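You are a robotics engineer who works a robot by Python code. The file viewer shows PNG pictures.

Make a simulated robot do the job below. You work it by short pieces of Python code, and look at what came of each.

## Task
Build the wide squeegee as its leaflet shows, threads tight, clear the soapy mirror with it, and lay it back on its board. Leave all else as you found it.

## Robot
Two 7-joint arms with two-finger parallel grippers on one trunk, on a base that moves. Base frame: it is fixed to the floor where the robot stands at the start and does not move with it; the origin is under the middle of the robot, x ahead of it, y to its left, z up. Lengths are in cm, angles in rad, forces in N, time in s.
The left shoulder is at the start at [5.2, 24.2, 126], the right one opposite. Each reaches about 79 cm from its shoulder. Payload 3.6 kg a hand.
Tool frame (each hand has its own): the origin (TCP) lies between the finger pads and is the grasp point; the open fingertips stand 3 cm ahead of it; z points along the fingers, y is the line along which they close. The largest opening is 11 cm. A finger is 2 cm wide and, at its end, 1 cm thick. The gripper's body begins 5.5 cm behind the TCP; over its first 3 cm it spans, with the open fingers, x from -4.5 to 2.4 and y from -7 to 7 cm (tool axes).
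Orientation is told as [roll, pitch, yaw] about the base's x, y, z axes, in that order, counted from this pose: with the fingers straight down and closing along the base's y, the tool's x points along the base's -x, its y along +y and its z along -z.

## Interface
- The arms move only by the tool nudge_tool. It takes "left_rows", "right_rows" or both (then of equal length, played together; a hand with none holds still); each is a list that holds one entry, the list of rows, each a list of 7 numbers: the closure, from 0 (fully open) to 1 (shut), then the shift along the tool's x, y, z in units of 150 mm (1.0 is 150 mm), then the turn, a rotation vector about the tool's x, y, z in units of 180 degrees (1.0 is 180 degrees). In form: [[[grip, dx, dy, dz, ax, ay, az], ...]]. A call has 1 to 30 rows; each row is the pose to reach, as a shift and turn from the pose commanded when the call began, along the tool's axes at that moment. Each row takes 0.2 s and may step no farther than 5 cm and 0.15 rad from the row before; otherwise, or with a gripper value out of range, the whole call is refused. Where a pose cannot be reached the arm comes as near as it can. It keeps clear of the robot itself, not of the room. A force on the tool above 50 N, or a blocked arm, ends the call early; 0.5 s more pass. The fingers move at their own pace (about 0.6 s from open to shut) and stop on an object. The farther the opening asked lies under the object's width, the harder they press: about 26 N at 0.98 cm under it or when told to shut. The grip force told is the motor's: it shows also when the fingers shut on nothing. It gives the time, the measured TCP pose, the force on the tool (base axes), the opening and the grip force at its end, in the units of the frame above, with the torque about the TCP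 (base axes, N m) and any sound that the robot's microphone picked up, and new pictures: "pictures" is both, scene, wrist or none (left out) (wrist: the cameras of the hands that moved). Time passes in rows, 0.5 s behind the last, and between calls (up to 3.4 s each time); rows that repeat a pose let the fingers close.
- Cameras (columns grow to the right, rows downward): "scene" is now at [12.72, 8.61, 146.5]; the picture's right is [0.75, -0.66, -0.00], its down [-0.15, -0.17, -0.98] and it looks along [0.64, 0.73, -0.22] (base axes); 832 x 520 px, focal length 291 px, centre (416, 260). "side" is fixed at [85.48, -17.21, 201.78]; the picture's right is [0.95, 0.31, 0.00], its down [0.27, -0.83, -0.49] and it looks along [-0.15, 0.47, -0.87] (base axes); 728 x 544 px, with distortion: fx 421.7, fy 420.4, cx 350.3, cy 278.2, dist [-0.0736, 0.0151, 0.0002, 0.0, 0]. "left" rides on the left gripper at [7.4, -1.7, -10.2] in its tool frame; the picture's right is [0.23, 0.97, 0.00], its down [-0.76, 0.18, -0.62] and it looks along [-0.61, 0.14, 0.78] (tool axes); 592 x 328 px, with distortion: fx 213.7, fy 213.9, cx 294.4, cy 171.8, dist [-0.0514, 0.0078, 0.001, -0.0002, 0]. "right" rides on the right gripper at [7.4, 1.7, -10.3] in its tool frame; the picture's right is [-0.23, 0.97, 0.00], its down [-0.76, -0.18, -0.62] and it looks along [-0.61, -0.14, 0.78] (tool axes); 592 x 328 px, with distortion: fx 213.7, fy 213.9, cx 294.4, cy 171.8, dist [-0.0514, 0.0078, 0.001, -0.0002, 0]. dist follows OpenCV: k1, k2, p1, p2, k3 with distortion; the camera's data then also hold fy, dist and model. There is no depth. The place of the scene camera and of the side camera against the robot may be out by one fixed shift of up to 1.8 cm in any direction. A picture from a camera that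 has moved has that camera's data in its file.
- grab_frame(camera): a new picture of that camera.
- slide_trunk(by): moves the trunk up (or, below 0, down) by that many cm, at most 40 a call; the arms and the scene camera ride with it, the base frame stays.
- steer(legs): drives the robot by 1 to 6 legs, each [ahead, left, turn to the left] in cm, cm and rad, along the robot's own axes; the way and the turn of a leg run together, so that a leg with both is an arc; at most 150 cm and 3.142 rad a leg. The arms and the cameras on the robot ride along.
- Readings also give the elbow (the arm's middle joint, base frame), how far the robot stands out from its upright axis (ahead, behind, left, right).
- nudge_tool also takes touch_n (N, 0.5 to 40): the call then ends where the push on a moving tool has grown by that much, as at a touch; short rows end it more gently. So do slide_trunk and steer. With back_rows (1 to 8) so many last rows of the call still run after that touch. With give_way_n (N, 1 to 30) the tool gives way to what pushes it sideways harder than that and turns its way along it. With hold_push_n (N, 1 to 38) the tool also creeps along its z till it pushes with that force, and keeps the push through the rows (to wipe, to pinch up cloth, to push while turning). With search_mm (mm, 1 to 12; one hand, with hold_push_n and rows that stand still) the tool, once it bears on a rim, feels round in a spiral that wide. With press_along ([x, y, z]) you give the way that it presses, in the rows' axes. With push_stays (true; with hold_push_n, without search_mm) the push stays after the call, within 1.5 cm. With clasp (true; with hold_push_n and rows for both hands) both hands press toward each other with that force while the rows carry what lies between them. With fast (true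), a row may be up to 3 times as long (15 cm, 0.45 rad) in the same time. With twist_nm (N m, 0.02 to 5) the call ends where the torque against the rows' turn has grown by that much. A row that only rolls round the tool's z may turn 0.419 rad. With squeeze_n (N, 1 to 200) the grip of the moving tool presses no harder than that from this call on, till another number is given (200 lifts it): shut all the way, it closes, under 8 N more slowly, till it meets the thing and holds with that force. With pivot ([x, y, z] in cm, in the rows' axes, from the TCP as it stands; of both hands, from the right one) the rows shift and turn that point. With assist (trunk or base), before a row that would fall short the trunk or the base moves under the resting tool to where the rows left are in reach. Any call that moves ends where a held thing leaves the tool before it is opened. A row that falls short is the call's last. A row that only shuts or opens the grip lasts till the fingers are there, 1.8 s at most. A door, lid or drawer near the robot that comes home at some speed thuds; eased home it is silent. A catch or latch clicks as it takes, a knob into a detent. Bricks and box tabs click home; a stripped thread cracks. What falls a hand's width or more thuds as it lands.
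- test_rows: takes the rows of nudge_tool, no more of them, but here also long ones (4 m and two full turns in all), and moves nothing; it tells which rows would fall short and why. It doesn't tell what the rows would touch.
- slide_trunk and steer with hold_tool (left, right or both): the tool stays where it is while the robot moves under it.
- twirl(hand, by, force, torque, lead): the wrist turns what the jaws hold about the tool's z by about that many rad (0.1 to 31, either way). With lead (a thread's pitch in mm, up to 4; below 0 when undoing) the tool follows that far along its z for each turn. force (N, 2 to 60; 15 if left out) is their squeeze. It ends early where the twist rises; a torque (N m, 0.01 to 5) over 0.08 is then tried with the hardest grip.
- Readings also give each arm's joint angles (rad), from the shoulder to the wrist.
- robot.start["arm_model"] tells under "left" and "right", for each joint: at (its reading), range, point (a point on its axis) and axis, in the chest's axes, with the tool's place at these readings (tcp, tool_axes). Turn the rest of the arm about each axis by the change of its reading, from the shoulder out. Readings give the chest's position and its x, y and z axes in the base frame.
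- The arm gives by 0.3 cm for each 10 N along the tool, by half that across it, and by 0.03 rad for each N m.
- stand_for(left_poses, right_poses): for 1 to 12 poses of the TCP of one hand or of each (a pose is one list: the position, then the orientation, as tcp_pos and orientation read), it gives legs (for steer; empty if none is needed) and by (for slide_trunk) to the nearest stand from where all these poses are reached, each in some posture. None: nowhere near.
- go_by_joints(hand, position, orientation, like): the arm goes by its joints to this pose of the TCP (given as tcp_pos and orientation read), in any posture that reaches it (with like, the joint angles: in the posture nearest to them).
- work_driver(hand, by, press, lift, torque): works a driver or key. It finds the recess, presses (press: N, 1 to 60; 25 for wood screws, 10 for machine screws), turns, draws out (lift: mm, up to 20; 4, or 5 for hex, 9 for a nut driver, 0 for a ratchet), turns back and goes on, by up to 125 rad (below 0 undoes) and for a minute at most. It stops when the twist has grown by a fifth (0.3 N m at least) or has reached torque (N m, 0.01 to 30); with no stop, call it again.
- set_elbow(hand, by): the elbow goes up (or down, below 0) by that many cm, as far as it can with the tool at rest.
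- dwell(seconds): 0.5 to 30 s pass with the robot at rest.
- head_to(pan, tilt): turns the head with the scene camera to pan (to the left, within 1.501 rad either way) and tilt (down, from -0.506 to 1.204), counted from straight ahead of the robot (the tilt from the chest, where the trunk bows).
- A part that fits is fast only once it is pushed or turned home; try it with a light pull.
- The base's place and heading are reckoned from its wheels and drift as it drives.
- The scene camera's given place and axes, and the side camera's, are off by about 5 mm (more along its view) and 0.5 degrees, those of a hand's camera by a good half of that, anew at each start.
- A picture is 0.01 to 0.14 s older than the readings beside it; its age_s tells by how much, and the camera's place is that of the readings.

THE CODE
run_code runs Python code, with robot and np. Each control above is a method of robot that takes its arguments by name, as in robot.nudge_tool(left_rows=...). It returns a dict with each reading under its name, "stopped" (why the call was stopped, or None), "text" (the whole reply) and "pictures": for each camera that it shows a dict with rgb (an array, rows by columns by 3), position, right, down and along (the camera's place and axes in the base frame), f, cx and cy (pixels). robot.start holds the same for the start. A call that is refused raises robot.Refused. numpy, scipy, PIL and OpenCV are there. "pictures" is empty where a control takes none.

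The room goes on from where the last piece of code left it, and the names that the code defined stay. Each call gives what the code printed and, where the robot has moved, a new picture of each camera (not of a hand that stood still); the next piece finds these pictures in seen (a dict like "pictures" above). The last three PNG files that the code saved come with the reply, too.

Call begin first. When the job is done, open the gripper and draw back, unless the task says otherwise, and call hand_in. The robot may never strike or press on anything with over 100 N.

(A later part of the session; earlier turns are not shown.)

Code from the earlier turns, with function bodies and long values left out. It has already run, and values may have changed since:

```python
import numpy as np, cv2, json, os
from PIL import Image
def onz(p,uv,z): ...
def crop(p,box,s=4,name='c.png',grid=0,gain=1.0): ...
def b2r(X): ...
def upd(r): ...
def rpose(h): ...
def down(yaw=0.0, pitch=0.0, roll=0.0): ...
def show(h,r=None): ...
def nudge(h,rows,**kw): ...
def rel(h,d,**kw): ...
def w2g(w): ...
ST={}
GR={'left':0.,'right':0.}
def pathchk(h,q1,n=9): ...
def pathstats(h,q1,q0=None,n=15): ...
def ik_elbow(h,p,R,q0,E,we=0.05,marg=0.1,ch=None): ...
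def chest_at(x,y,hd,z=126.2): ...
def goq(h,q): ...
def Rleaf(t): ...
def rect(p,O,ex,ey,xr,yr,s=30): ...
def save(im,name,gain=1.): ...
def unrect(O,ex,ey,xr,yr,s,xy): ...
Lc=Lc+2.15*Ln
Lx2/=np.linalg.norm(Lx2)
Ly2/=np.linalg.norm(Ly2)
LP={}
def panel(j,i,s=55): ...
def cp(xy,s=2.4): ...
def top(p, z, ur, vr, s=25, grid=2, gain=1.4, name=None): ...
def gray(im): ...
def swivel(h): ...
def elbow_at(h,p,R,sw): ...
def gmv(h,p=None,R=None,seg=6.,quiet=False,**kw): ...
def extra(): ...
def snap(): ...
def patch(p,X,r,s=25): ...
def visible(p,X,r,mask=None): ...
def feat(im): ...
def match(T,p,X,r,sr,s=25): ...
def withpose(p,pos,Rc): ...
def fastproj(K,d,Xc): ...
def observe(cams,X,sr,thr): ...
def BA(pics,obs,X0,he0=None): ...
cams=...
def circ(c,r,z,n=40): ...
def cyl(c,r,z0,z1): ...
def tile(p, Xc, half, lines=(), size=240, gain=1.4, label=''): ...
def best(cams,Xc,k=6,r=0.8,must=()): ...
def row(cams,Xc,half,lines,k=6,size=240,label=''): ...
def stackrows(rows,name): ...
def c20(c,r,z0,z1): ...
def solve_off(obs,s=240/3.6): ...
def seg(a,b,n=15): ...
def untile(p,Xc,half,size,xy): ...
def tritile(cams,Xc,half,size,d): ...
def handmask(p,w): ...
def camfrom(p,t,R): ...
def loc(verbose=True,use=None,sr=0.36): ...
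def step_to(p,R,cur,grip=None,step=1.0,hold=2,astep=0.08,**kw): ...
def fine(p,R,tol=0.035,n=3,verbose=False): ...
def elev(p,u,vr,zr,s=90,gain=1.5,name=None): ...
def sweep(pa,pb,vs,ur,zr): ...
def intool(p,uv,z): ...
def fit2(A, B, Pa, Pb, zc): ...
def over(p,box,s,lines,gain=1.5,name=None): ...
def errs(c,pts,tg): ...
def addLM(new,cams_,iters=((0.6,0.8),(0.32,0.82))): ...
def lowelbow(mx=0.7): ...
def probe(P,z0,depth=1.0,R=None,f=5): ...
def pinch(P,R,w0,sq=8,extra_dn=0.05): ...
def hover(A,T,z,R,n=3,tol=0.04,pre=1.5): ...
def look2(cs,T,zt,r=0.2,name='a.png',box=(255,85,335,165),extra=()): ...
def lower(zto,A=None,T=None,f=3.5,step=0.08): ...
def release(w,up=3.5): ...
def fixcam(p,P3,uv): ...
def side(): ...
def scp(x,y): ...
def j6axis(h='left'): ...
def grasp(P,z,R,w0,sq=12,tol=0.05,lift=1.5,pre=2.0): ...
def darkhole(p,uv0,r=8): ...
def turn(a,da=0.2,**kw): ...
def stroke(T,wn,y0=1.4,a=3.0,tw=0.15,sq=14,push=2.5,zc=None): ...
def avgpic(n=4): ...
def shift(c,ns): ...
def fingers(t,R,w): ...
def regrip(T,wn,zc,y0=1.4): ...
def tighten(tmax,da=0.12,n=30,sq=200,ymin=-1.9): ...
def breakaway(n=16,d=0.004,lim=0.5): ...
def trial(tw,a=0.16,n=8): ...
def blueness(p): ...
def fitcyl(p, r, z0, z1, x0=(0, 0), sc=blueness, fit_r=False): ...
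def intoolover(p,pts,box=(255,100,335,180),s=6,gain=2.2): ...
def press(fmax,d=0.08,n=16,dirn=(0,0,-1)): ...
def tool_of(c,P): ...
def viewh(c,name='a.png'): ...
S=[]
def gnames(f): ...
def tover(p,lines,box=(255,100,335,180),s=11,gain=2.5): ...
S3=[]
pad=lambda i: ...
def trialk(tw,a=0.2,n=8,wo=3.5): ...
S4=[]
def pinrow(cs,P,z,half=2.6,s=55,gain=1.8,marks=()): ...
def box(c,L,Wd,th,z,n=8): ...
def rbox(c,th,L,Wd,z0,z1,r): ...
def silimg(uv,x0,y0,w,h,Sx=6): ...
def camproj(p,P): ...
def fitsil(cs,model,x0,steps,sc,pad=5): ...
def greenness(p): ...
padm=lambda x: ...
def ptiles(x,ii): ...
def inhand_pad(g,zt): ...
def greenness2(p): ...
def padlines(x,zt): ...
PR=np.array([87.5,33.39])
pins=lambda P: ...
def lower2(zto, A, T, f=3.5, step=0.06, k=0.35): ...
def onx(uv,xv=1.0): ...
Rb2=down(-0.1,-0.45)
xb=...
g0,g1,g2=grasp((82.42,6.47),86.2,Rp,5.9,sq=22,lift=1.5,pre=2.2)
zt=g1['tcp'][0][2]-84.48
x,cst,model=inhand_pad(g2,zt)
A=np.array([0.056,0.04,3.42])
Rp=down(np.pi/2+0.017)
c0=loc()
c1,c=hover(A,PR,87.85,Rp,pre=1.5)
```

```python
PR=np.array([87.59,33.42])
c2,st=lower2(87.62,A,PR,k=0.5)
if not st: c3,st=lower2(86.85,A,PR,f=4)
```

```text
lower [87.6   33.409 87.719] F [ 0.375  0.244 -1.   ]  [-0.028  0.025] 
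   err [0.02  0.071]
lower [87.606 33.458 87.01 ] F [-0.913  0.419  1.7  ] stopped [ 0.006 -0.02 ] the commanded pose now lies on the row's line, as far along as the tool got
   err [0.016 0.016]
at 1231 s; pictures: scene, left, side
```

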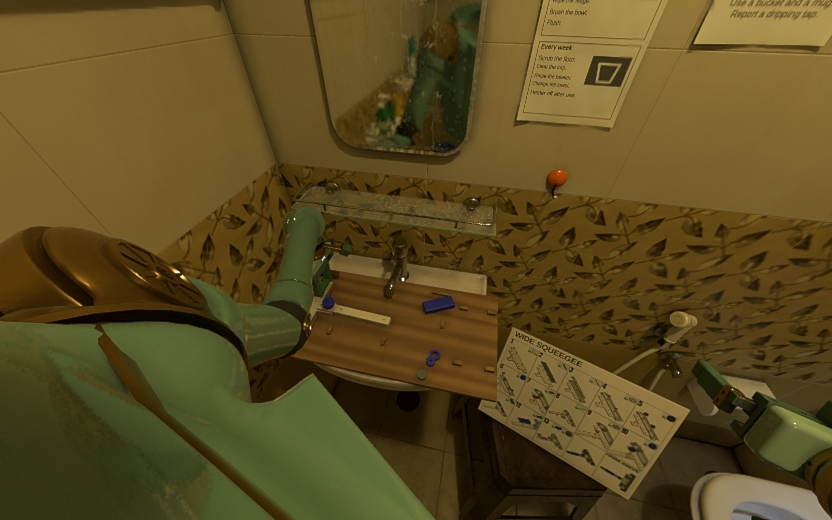

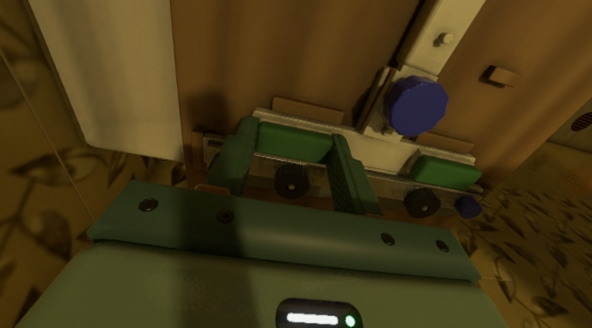

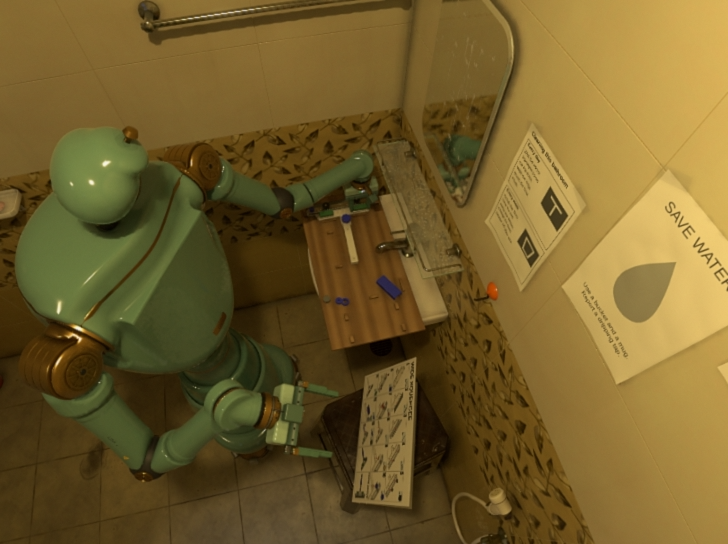

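```python
c=press(13,d=0.07,n=14); show('left')
```

```text
[(86.97, 4.1), (87.0, 3.1), (86.99, 5.2), (86.97, 6.2), (86.96, 8.1), (86.99, 10.6), (86.99, 9.1), (86.99, 11.7), (86.99, 13.9)]
t=1237.4 left room p=[87.609 33.508 87.06 ] o=[-0.001 -0.004  1.588] F=[-2.368  0.113 13.9  ] M=[0.028 0.088 0.02 ] w=4.93 gf=20.7 elbow=[ 60.668  22.659 106.75 ] q=[0.387, 0.421, 0.817, 1.115, 0.693, -2.018, 1.883] stopped=None
at 1237 s; pictures: scene, side
```

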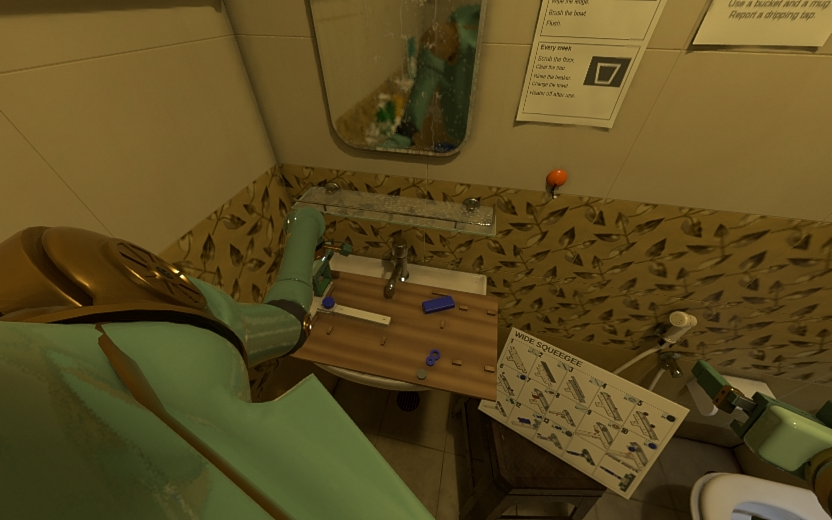

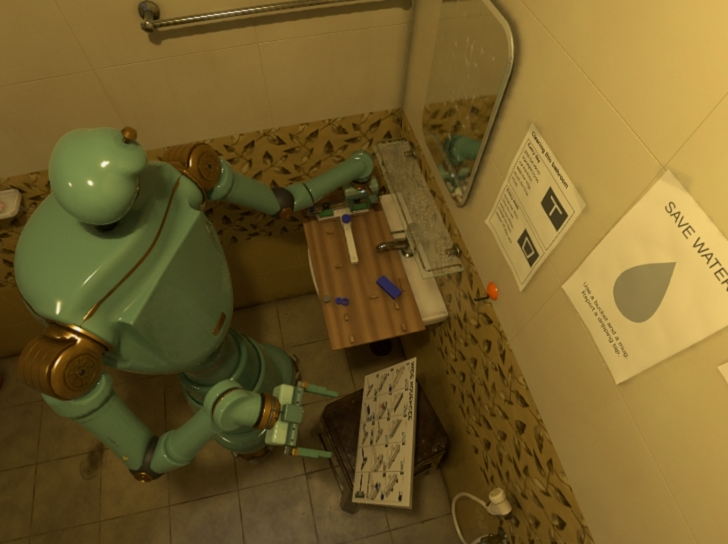

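```python
_lower=lower
def lower(zto,A=None,T=None,f=3.5,step=0.08):
    out=_lower(zto,A,T,f,step)
    if 'heard' in extra(): print('   SOUND:',extra()[:40])
    return out
rel('left',(0,0,0.55),quiet=True); ca=loc(False); show('left')
rel('left',(0,0,0.35),step=0.1,quiet=True); upd(robot.dwell(seconds=1)); cb=loc(False); show('left')
Image.fromarray(np.vstack([crop(q,(195,85,395,175),7,None,grid=10,gain=1.8) for q in (ca,cb)])).save('a.png')
rel('left',(0,0,-0.4),step=0.1,quiet=True); show('left')
```

```text
t=1237.9 left room p=[87.609 33.508 87.06 ] o=[ 0.001 -0.004  1.588] F=[-2.666  2.373  2.7  ] M=[ 0.068  0.076 -0.01 ] w=4.93 gf=20.3 elbow=[ 60.853  22.4   106.57 ] q=[0.387, 0.415, 0.82, 1.127, 0.695, -2.028, 1.888] stopped=None
t=1240.1 left room p=[87.832 33.354 87.21 ] o=[ 0.001 -0.002  1.588] F=[-0.655  0.268  0.3  ] M=[0.012 0.04  0.05 ] w=4.93 gf=20.4 elbow=[ 60.943  22.475 106.32 ] q=[0.389, 0.414, 0.822, 1.131, 0.695, -2.035, 1.89] stopped=None
t=1241.0 left room p=[87.755 33.422 86.98 ] o=[-0.001 -0.004  1.588] F=[-1.455 -0.307  3.   ] M=[-0.007  0.027  0.   ] w=4.93 gf=20.0 elbow=[ 60.429  22.764 106.66 ] q=[0.387, 0.415, 0.82, 1.124, 0.693, -2.025, 1.885] stopped=None
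at 1241 s; pictures: scene, side, a.png
```

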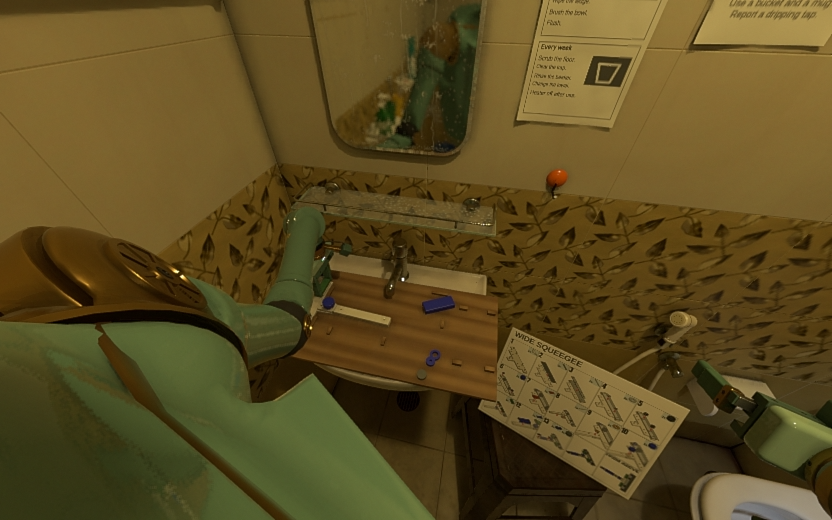

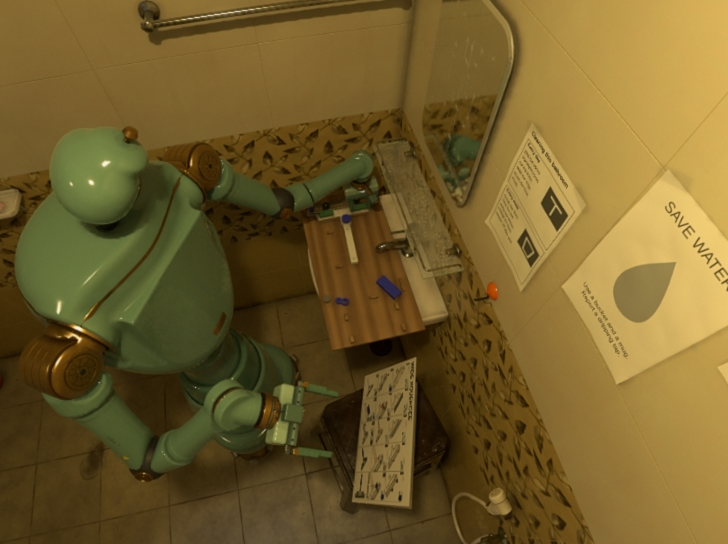

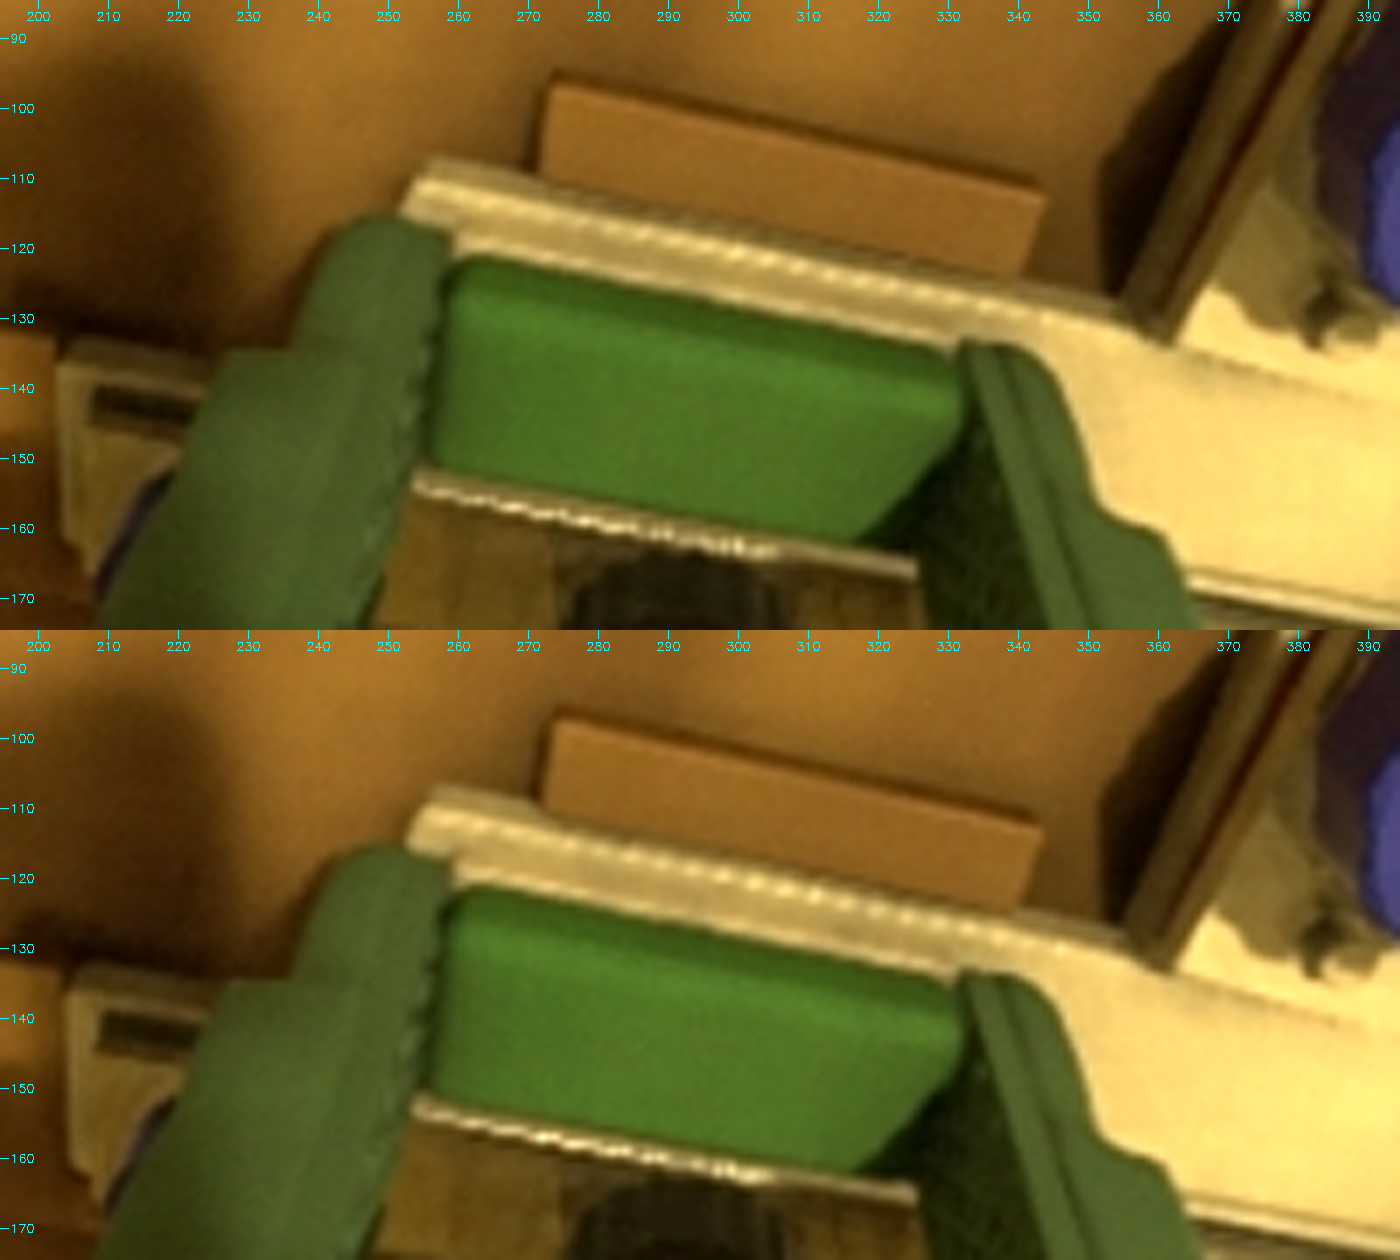

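```python
rel('left',(0,0,0.7),step=0.1,touch_n=7,quiet=True); upd(robot.dwell(seconds=1)); cb=loc(False); show('left')
Image.fromarray(np.vstack([crop(q,(195,85,395,175),7,None,grid=10,gain=1.8) for q in (ca,cb)])).save('a.png')
rel('left',(0,0,-0.8),step=0.1,touch_n=4,quiet=True); show('left')
```

```text
t=1243.7 left room p=[87.685 33.44  87.48 ] o=[ 0.001 -0.002  1.588] F=[ 0.021 -0.36   0.7  ] M=[0.01  0.017 0.02 ] w=4.93 gf=19.8 elbow=[ 60.931  22.574 106.53 ] q=[0.393, 0.41, 0.831, 1.145, 0.698, -2.054, 1.894] stopped=None
t=1246.0 left room p=[87.711 33.425 87.01 ] o=[ 0.001 -0.004  1.588] F=[-0.842  0.146  2.4  ] M=[-0.012  0.019 -0.03 ] w=4.93 gf=19.9 elbow=[ 60.681  22.779 106.69 ] q=[0.389, 0.415, 0.824, 1.126, 0.691, -2.026, 1.883] stopped=stopped in row 8 (left hand): the force on the tool changed by as much as was asked; the commanded pose now lies on the row's line, as far along as the tool got
   >> heard: snap | stopped in row 8 (left hand): the force on the tool changed by as much as was asked; the commanded pose now lies on the row's line, as far along as the tool got
at 1246 s; pictures: scene, side, a.png
```

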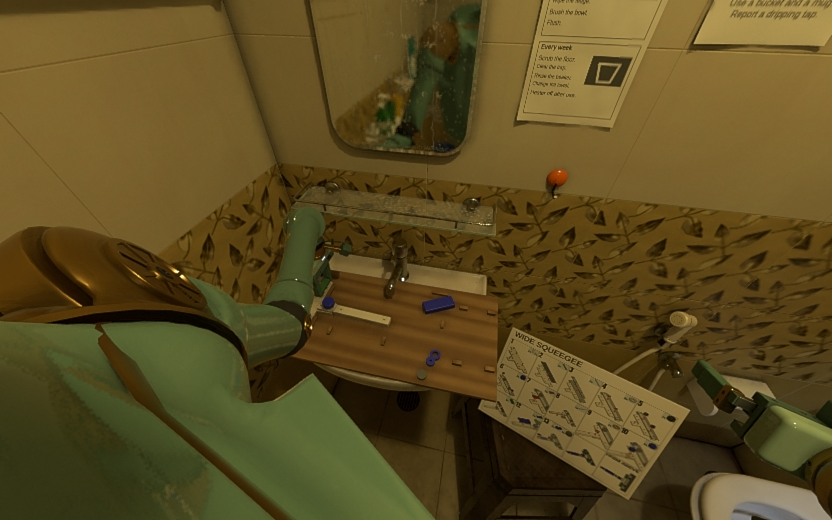

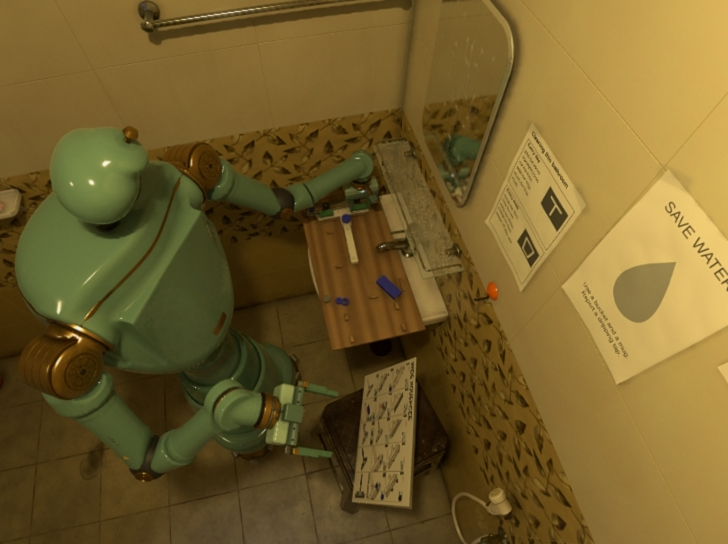

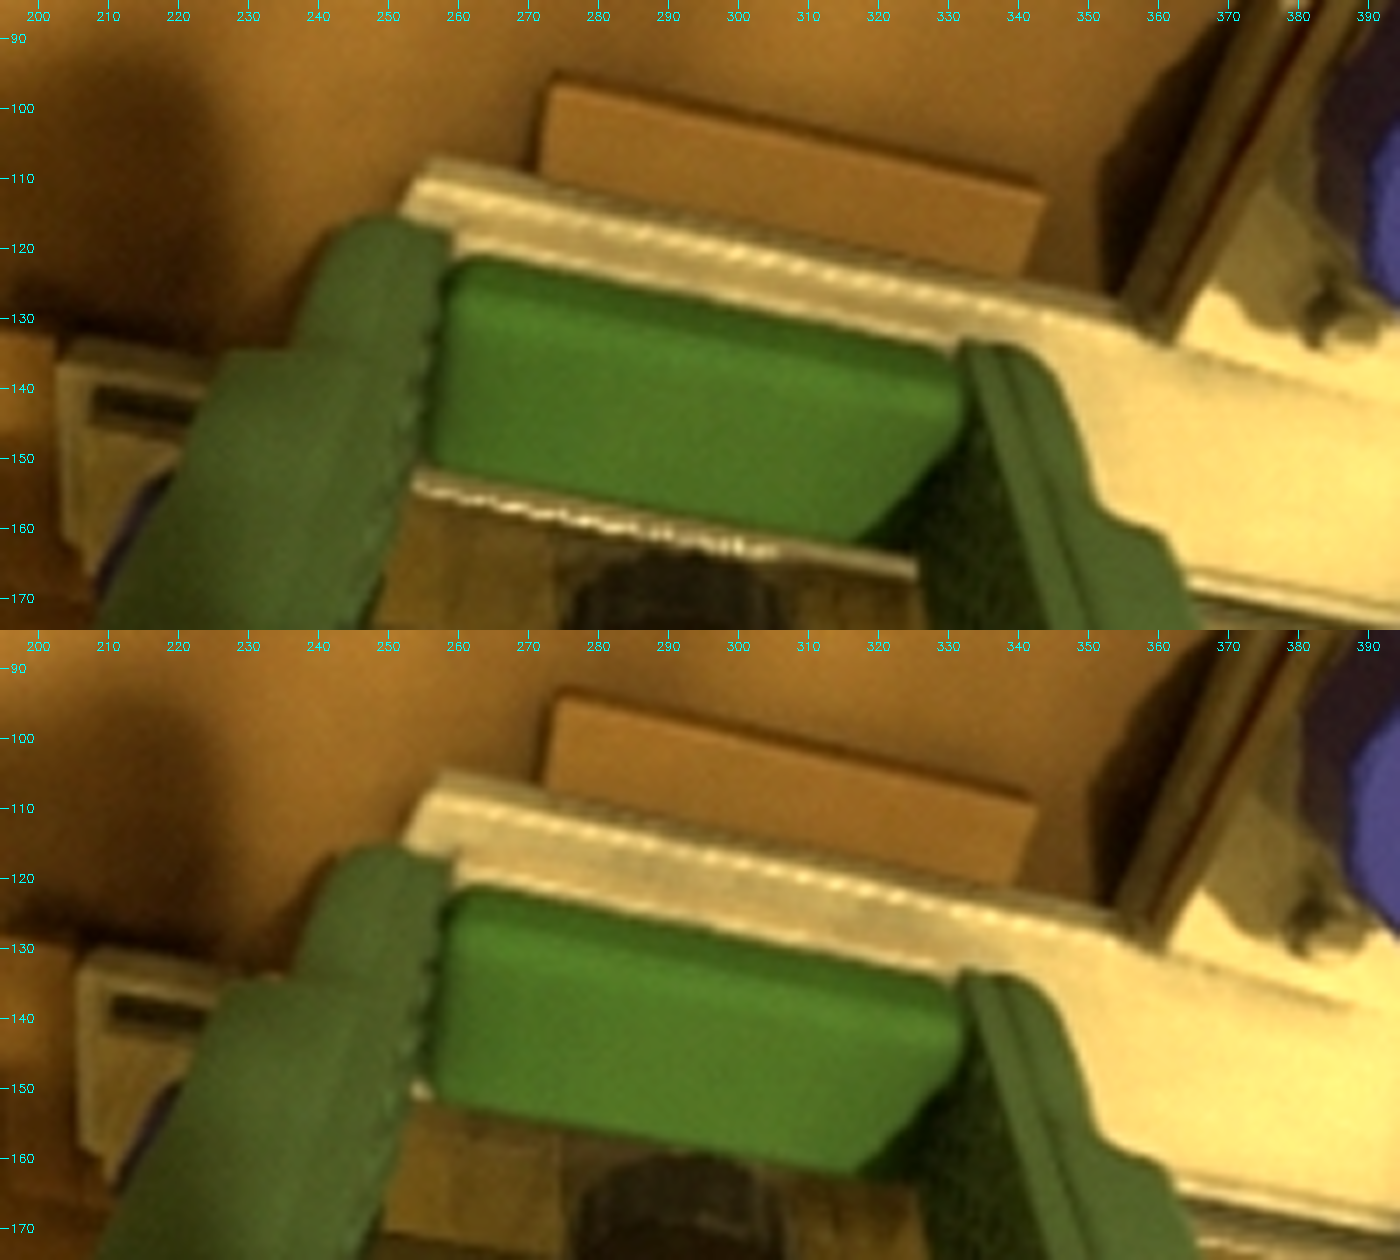

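```python
c=press(18,d=0.1,n=14)
def pull(n=16,d=0.05,stop=None):
    R=rpose('left')[1]; v=R.T@np.array([0,0,d])/15; out=[]
    for i in range(n):
        nudge('left',[[GR['left'],*map(float,v),0,0,0]]*3); F=b2r(ST['left_force']); M=b2r(ST['left_moment']); z=rpose('left')[0][2]
        print(i,round(z,2),F.round(1),M.round(2),extra())
        if stop and stop(z,F): break
rel('left',(0,0,0.45),quiet=True); show('left')
pull(16,0.05,stop=lambda z,F:F[2]<-1.5 or z>87.25)
cb=loc(False)
Image.fromarray(np.vstack([crop(q,(195,85,395,175),7,None,grid=10,gain=1.8) for q in (ca,cb)])).save('a.png')
```

```text
[(86.99, 3.4), (86.98, 5.8), (86.95, 8.3), (86.95, 9.7), (86.97, 11.6), (86.98, 14.9), (86.98, 15.9), (86.96, 19.4)]
t=1252.1 left room p=[87.711 33.425 87.01 ] o=[ 0.001 -0.004  1.588] F=[-2.433 -0.197  9.3  ] M=[-0.001  0.058  0.01 ] w=4.93 gf=20.8 elbow=[ 60.94   22.569 106.41 ] q=[0.391, 0.417, 0.824, 1.119, 0.688, -2.023, 1.881] stopped=None
0 87.01 [-2.3  0.6  7.7] [-0.03  0.07 -0.01] 
1 87.01 [-0.8  0.2  7.9] [-0.03  0.12 -0.02] 
2 87.01 [0.9 0.  3.9] [-0.01  0.01  0.03] 
3 87.01 [ 0.7 -0.   5.6] [ 0.05 -0.01  0.  ] 
4 87.01 [-1.6 -0.6  3.7] [0.02 0.03 0.02] 
5 87.01 [-1.5  0.1  1.4] [-0.    0.04  0.05] 
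6 87.01 [-1.2 -0.1  1.4] [0.04 0.02 0.03] 
7 87.01 [-0.3 -0.4  1.5] [0.03 0.01 0.02] 
8 87.02 [-1.8 -0.1 -1. ] [ 0.07 -0.04  0.02] 
9 87.02 [-0.6 -0.6 -1.1] [0.01 0.04 0.  ] 
10 87.05 [-0.5 -0.1 -2.4] [ 0.03 -0.07  0.03]
at 1260 s; pictures: scene, side, a.png
```

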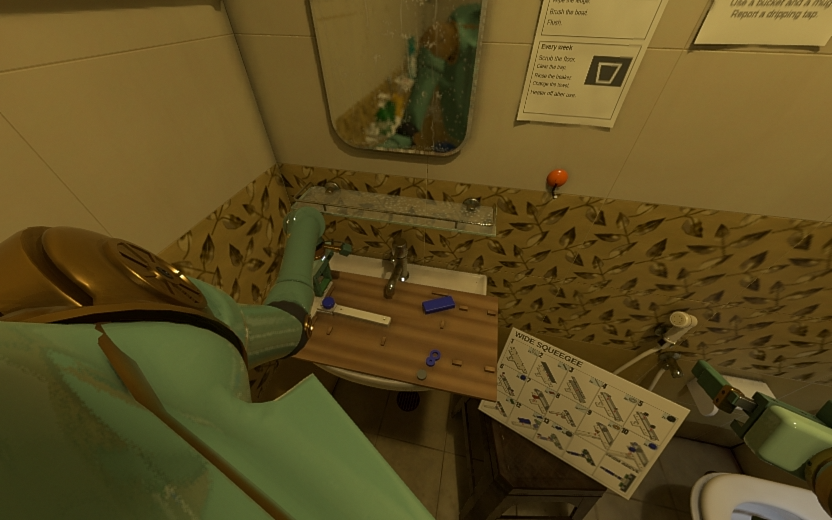

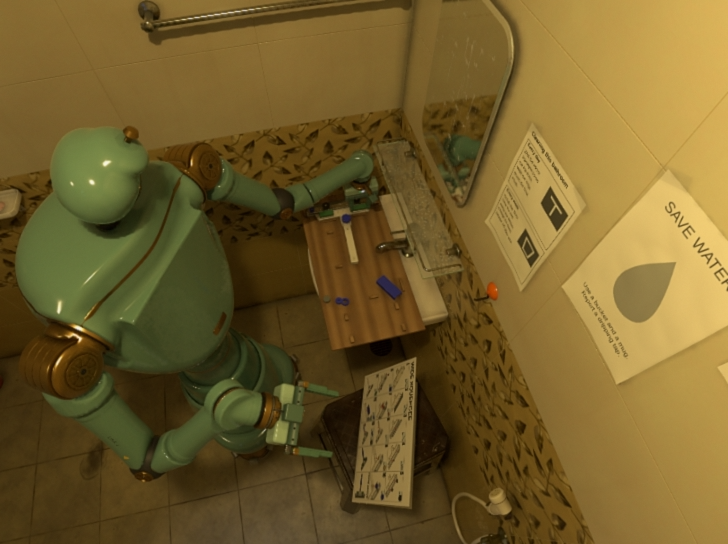

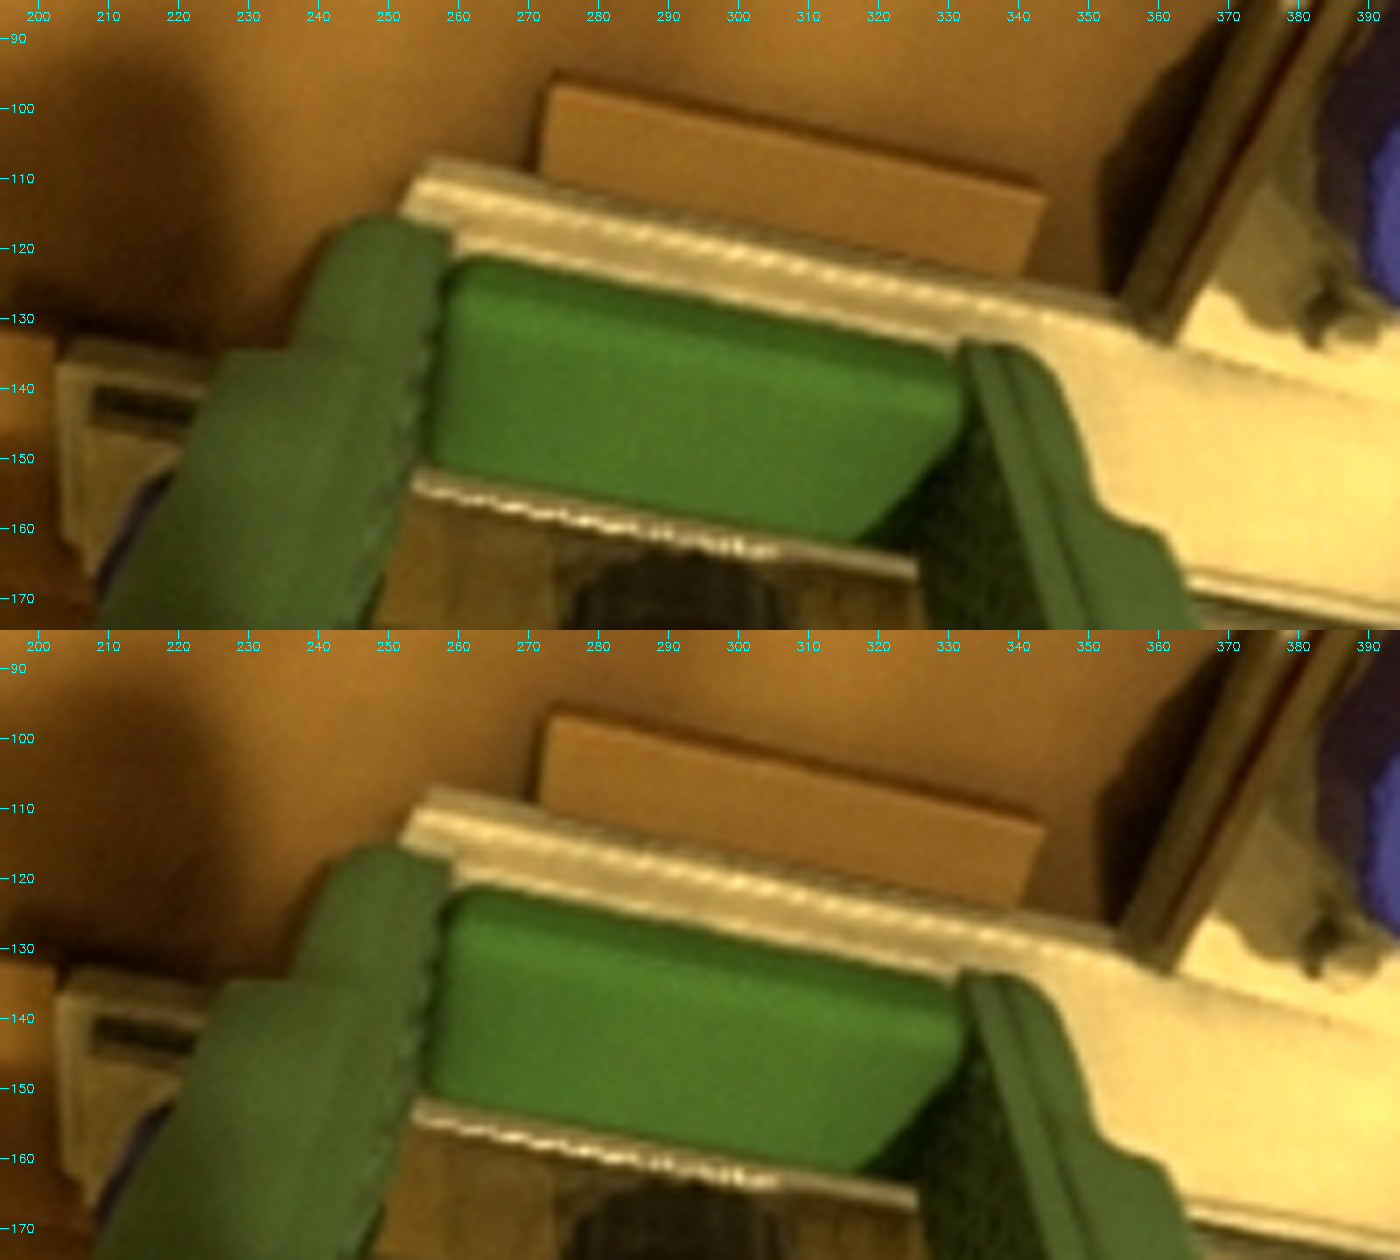

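```python
c=press(8,d=0.1,n=10)
rel('left',(0,0,0.3),quiet=True); show('left')
release(5.8,up=3.2)
gmv('left',(82,31,91),Rp,quiet=True,step=1.5); lowelbow()
S5=[loc()]
gmv('left',(81.5,22,91),Rp,quiet=True); lowelbow(); S5.append(loc())
gmv('left',(81.5,17,91),down(0.6),quiet=True); lowelbow(); S5.append(loc())
gmv('left',(83,19,91),down(0.0),quiet=True); lowelbow(); S5.append(loc())
gmv('left',(81.5,12,91),down(-1.55),quiet=True); lowelbow(); S5.append(loc())
gmv('left',(84,-3,91),down(-0.6,-0.3),quiet=True); lowelbow(); S5.append(loc())
ims=[s['rgb'] for s in S5]
Image.fromarray(np.vstack([np.hstack(ims[i:i+2]) for i in (0,2,4)])).save('a.png')
allc=cams+S+S3+S4+S5
idx=best(allc,np.array([89.5,0.3,83.5]),10,r=3); print(idx)
ts=[tile(allc[i],(89.5,0.3,83.5),5.5,[],size=360,gain=1.8,label='#%d'%i) for i in idx[:8]]
ts+=[np.zeros((360,360,3),np.uint8)]*(8-len(ts))
Image.fromarray(np.vstack([np.hstack(ts[:4]),np.hstack(ts[4:8])])).save('b.png')
```

```text
[(86.99, -0.0), (86.98, 1.0), (86.99, 2.5), (86.99, 2.7), (86.99, 5.2), (86.95, 7.5), (86.96, 8.7)]
t=1265.3 left room p=[87.718 33.398 87.01 ] o=[ 0.001 -0.004  1.588] F=[-3.695 -0.965  4.8  ] M=[0.017 0.048 0.04 ] w=4.93 gf=20.4 elbow=[ 61.049  22.795 106.75 ] q=[0.393, 0.414, 0.826, 1.122, 0.686, -2.025, 1.88] stopped=None
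loc [81.915 30.919 91.073] [ 0.001 -0.004  1.588] corr [-0.05  0.04  0.03] n 3 med 0.3
loc (reading only) [81.401 22.101 90.99 ] [-0.005  0.004  1.588]
loc (reading only) [81.707 17.066 91.05 ] [0.002 0.003 0.597]
loc (reading only) [83.018 18.789 90.82 ] [ 0.004  0.004 -0.004]
loc (reading only) [81.549 12.128 91.17 ] [ 0.004  0.    -1.545]
loc (reading only) [83.788 -3.277 90.92 ] [ 0.002 -0.3   -0.6  ]
[48, 24, 25, 15]
at 1281 s; pictures: scene, left, side, a.png, b.png
```

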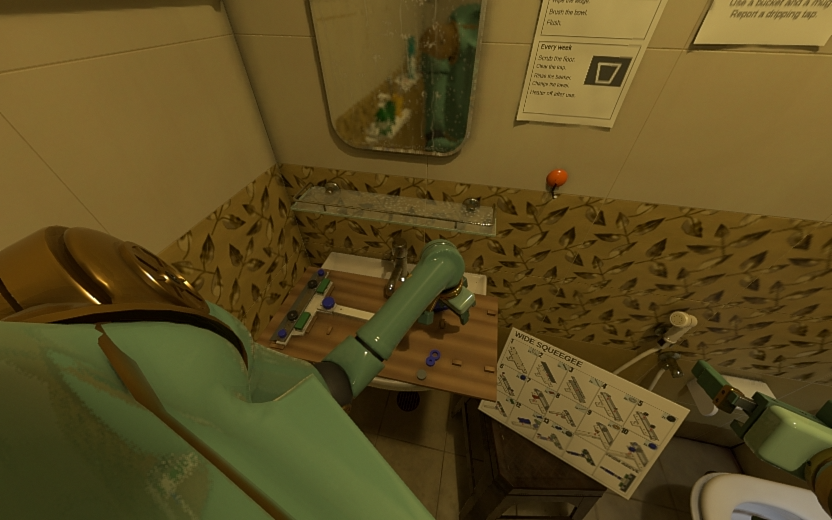

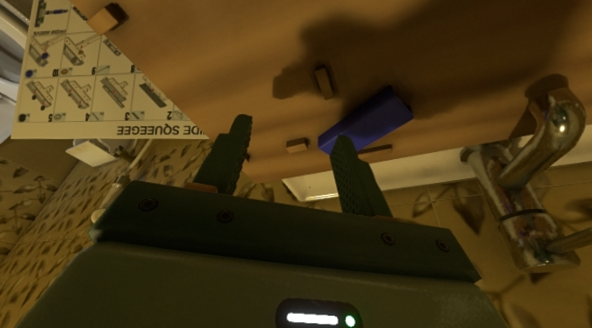

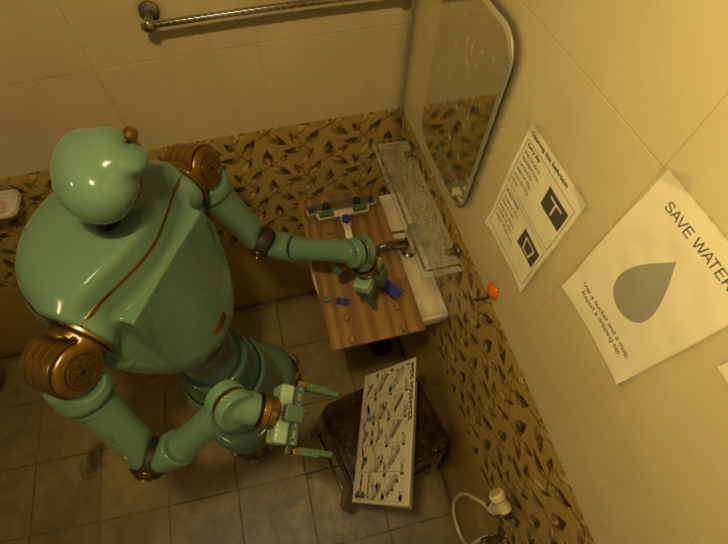

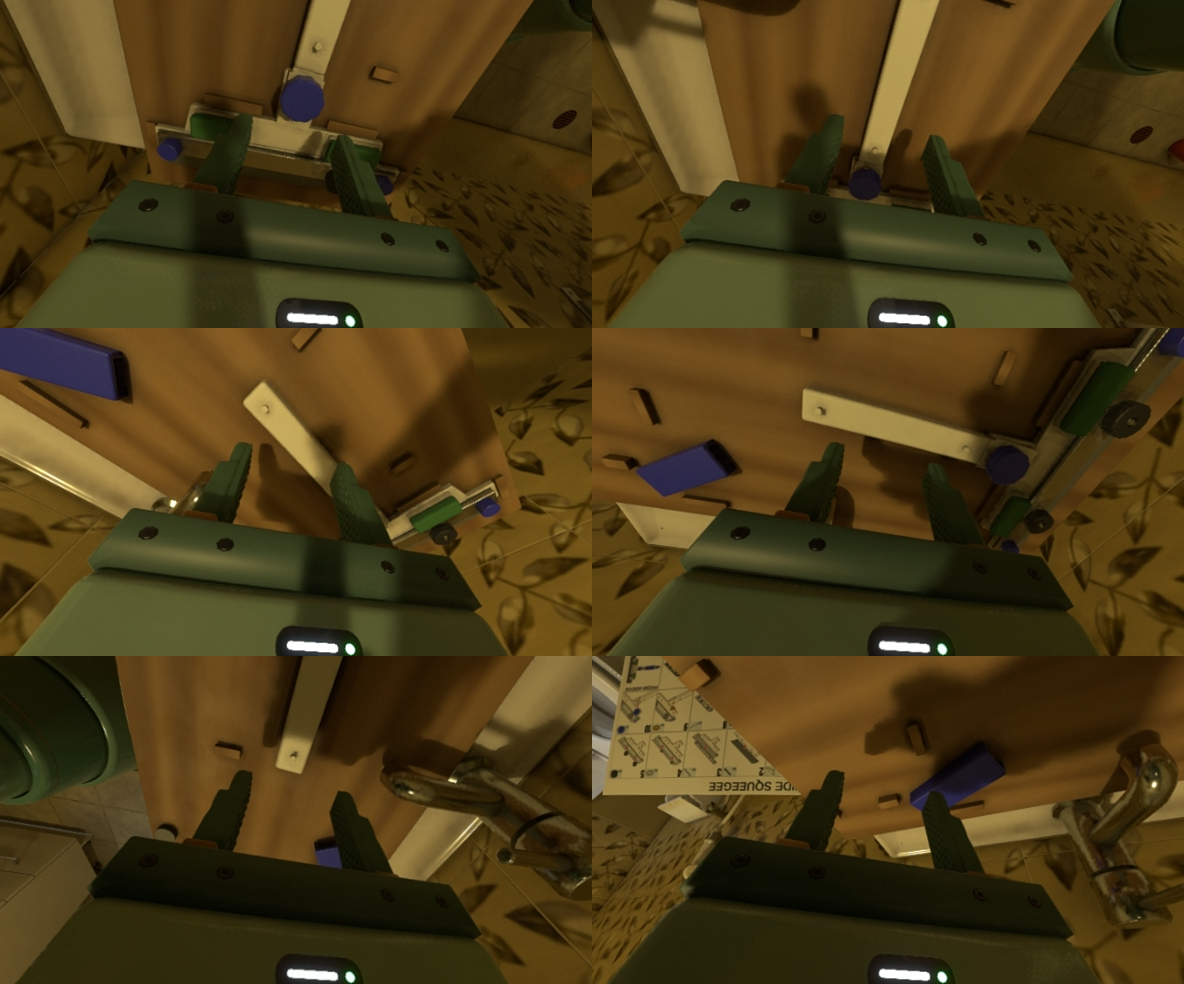

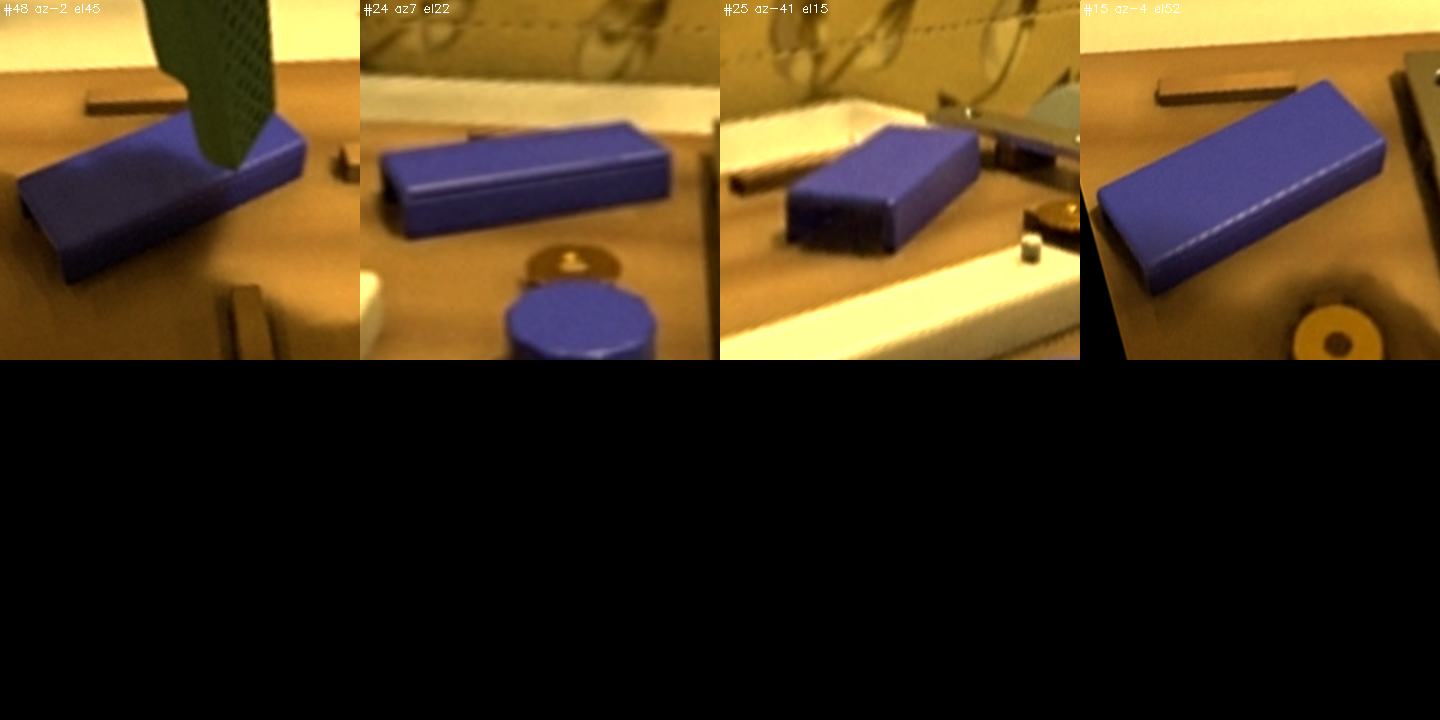

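```python
def blue2(p):
    f=p['rgb'].astype(float); g=(f[...,2]-f[...,0])/(f[...,2]+f[...,0]+4)
    return np.clip((g+0.38)/0.42,0,1)
gm=lambda x: rbox(x[:2],x[2],x[3],x[4],82.72,x[5],0.15)
ig=[48,24,25,15,45,46,28]
xg,cst=fitsil([allc[i] for i in ig],gm,np.array([89.3,0.3,-1.0,8.4,3.2,84.4]),np.array([.08,.08,.02,.1,.1,.1]),blue2,pad=8); print(xg,cst)
im1=np.hstack([tile(allc[i],np.r_[xg[:2],83.6],5.2,[box(xg[:2],xg[3],xg[4],xg[2],82.72,14),box(xg[:2],xg[3],xg[4],xg[2],xg[5],14)],size=288,gain=1.8,label='#%d'%i) for i in ig[:5]])
Image.fromarray(im1).save('a.png')
ims=[top(s,84.32,(78.8,83.8),(11,28),s=80,grid=1,gain=1.5) for s in (S5[1],S5[3],S5[4])]
Image.fromarray(np.vstack(ims)).save('b.png')
cx=-15.8+8.08*4; cy=7.4-8.6*2
im=rect(LP[(2,14)],Lc,Lx2,Ly2,(cx-4.0,cx+2.0),(cy-1.6,cy+0.2),240); im=np.clip(im*1.5,0,255).astype(np.uint8)
for X in range(0,1440,50): cv2.line(im,(X,0),(X,8),(0,255,255),1); cv2.putText(im,str(X),(X-10,20),0,.35,(0,255,255),1)
Image.fromarray(im).save('c.png')
```

```text
[89.8    0.59  -1.062  8.039  3.188 84.265] 486.7450893296657
at 1281 s; pictures: a.png, b.png, c.png
```

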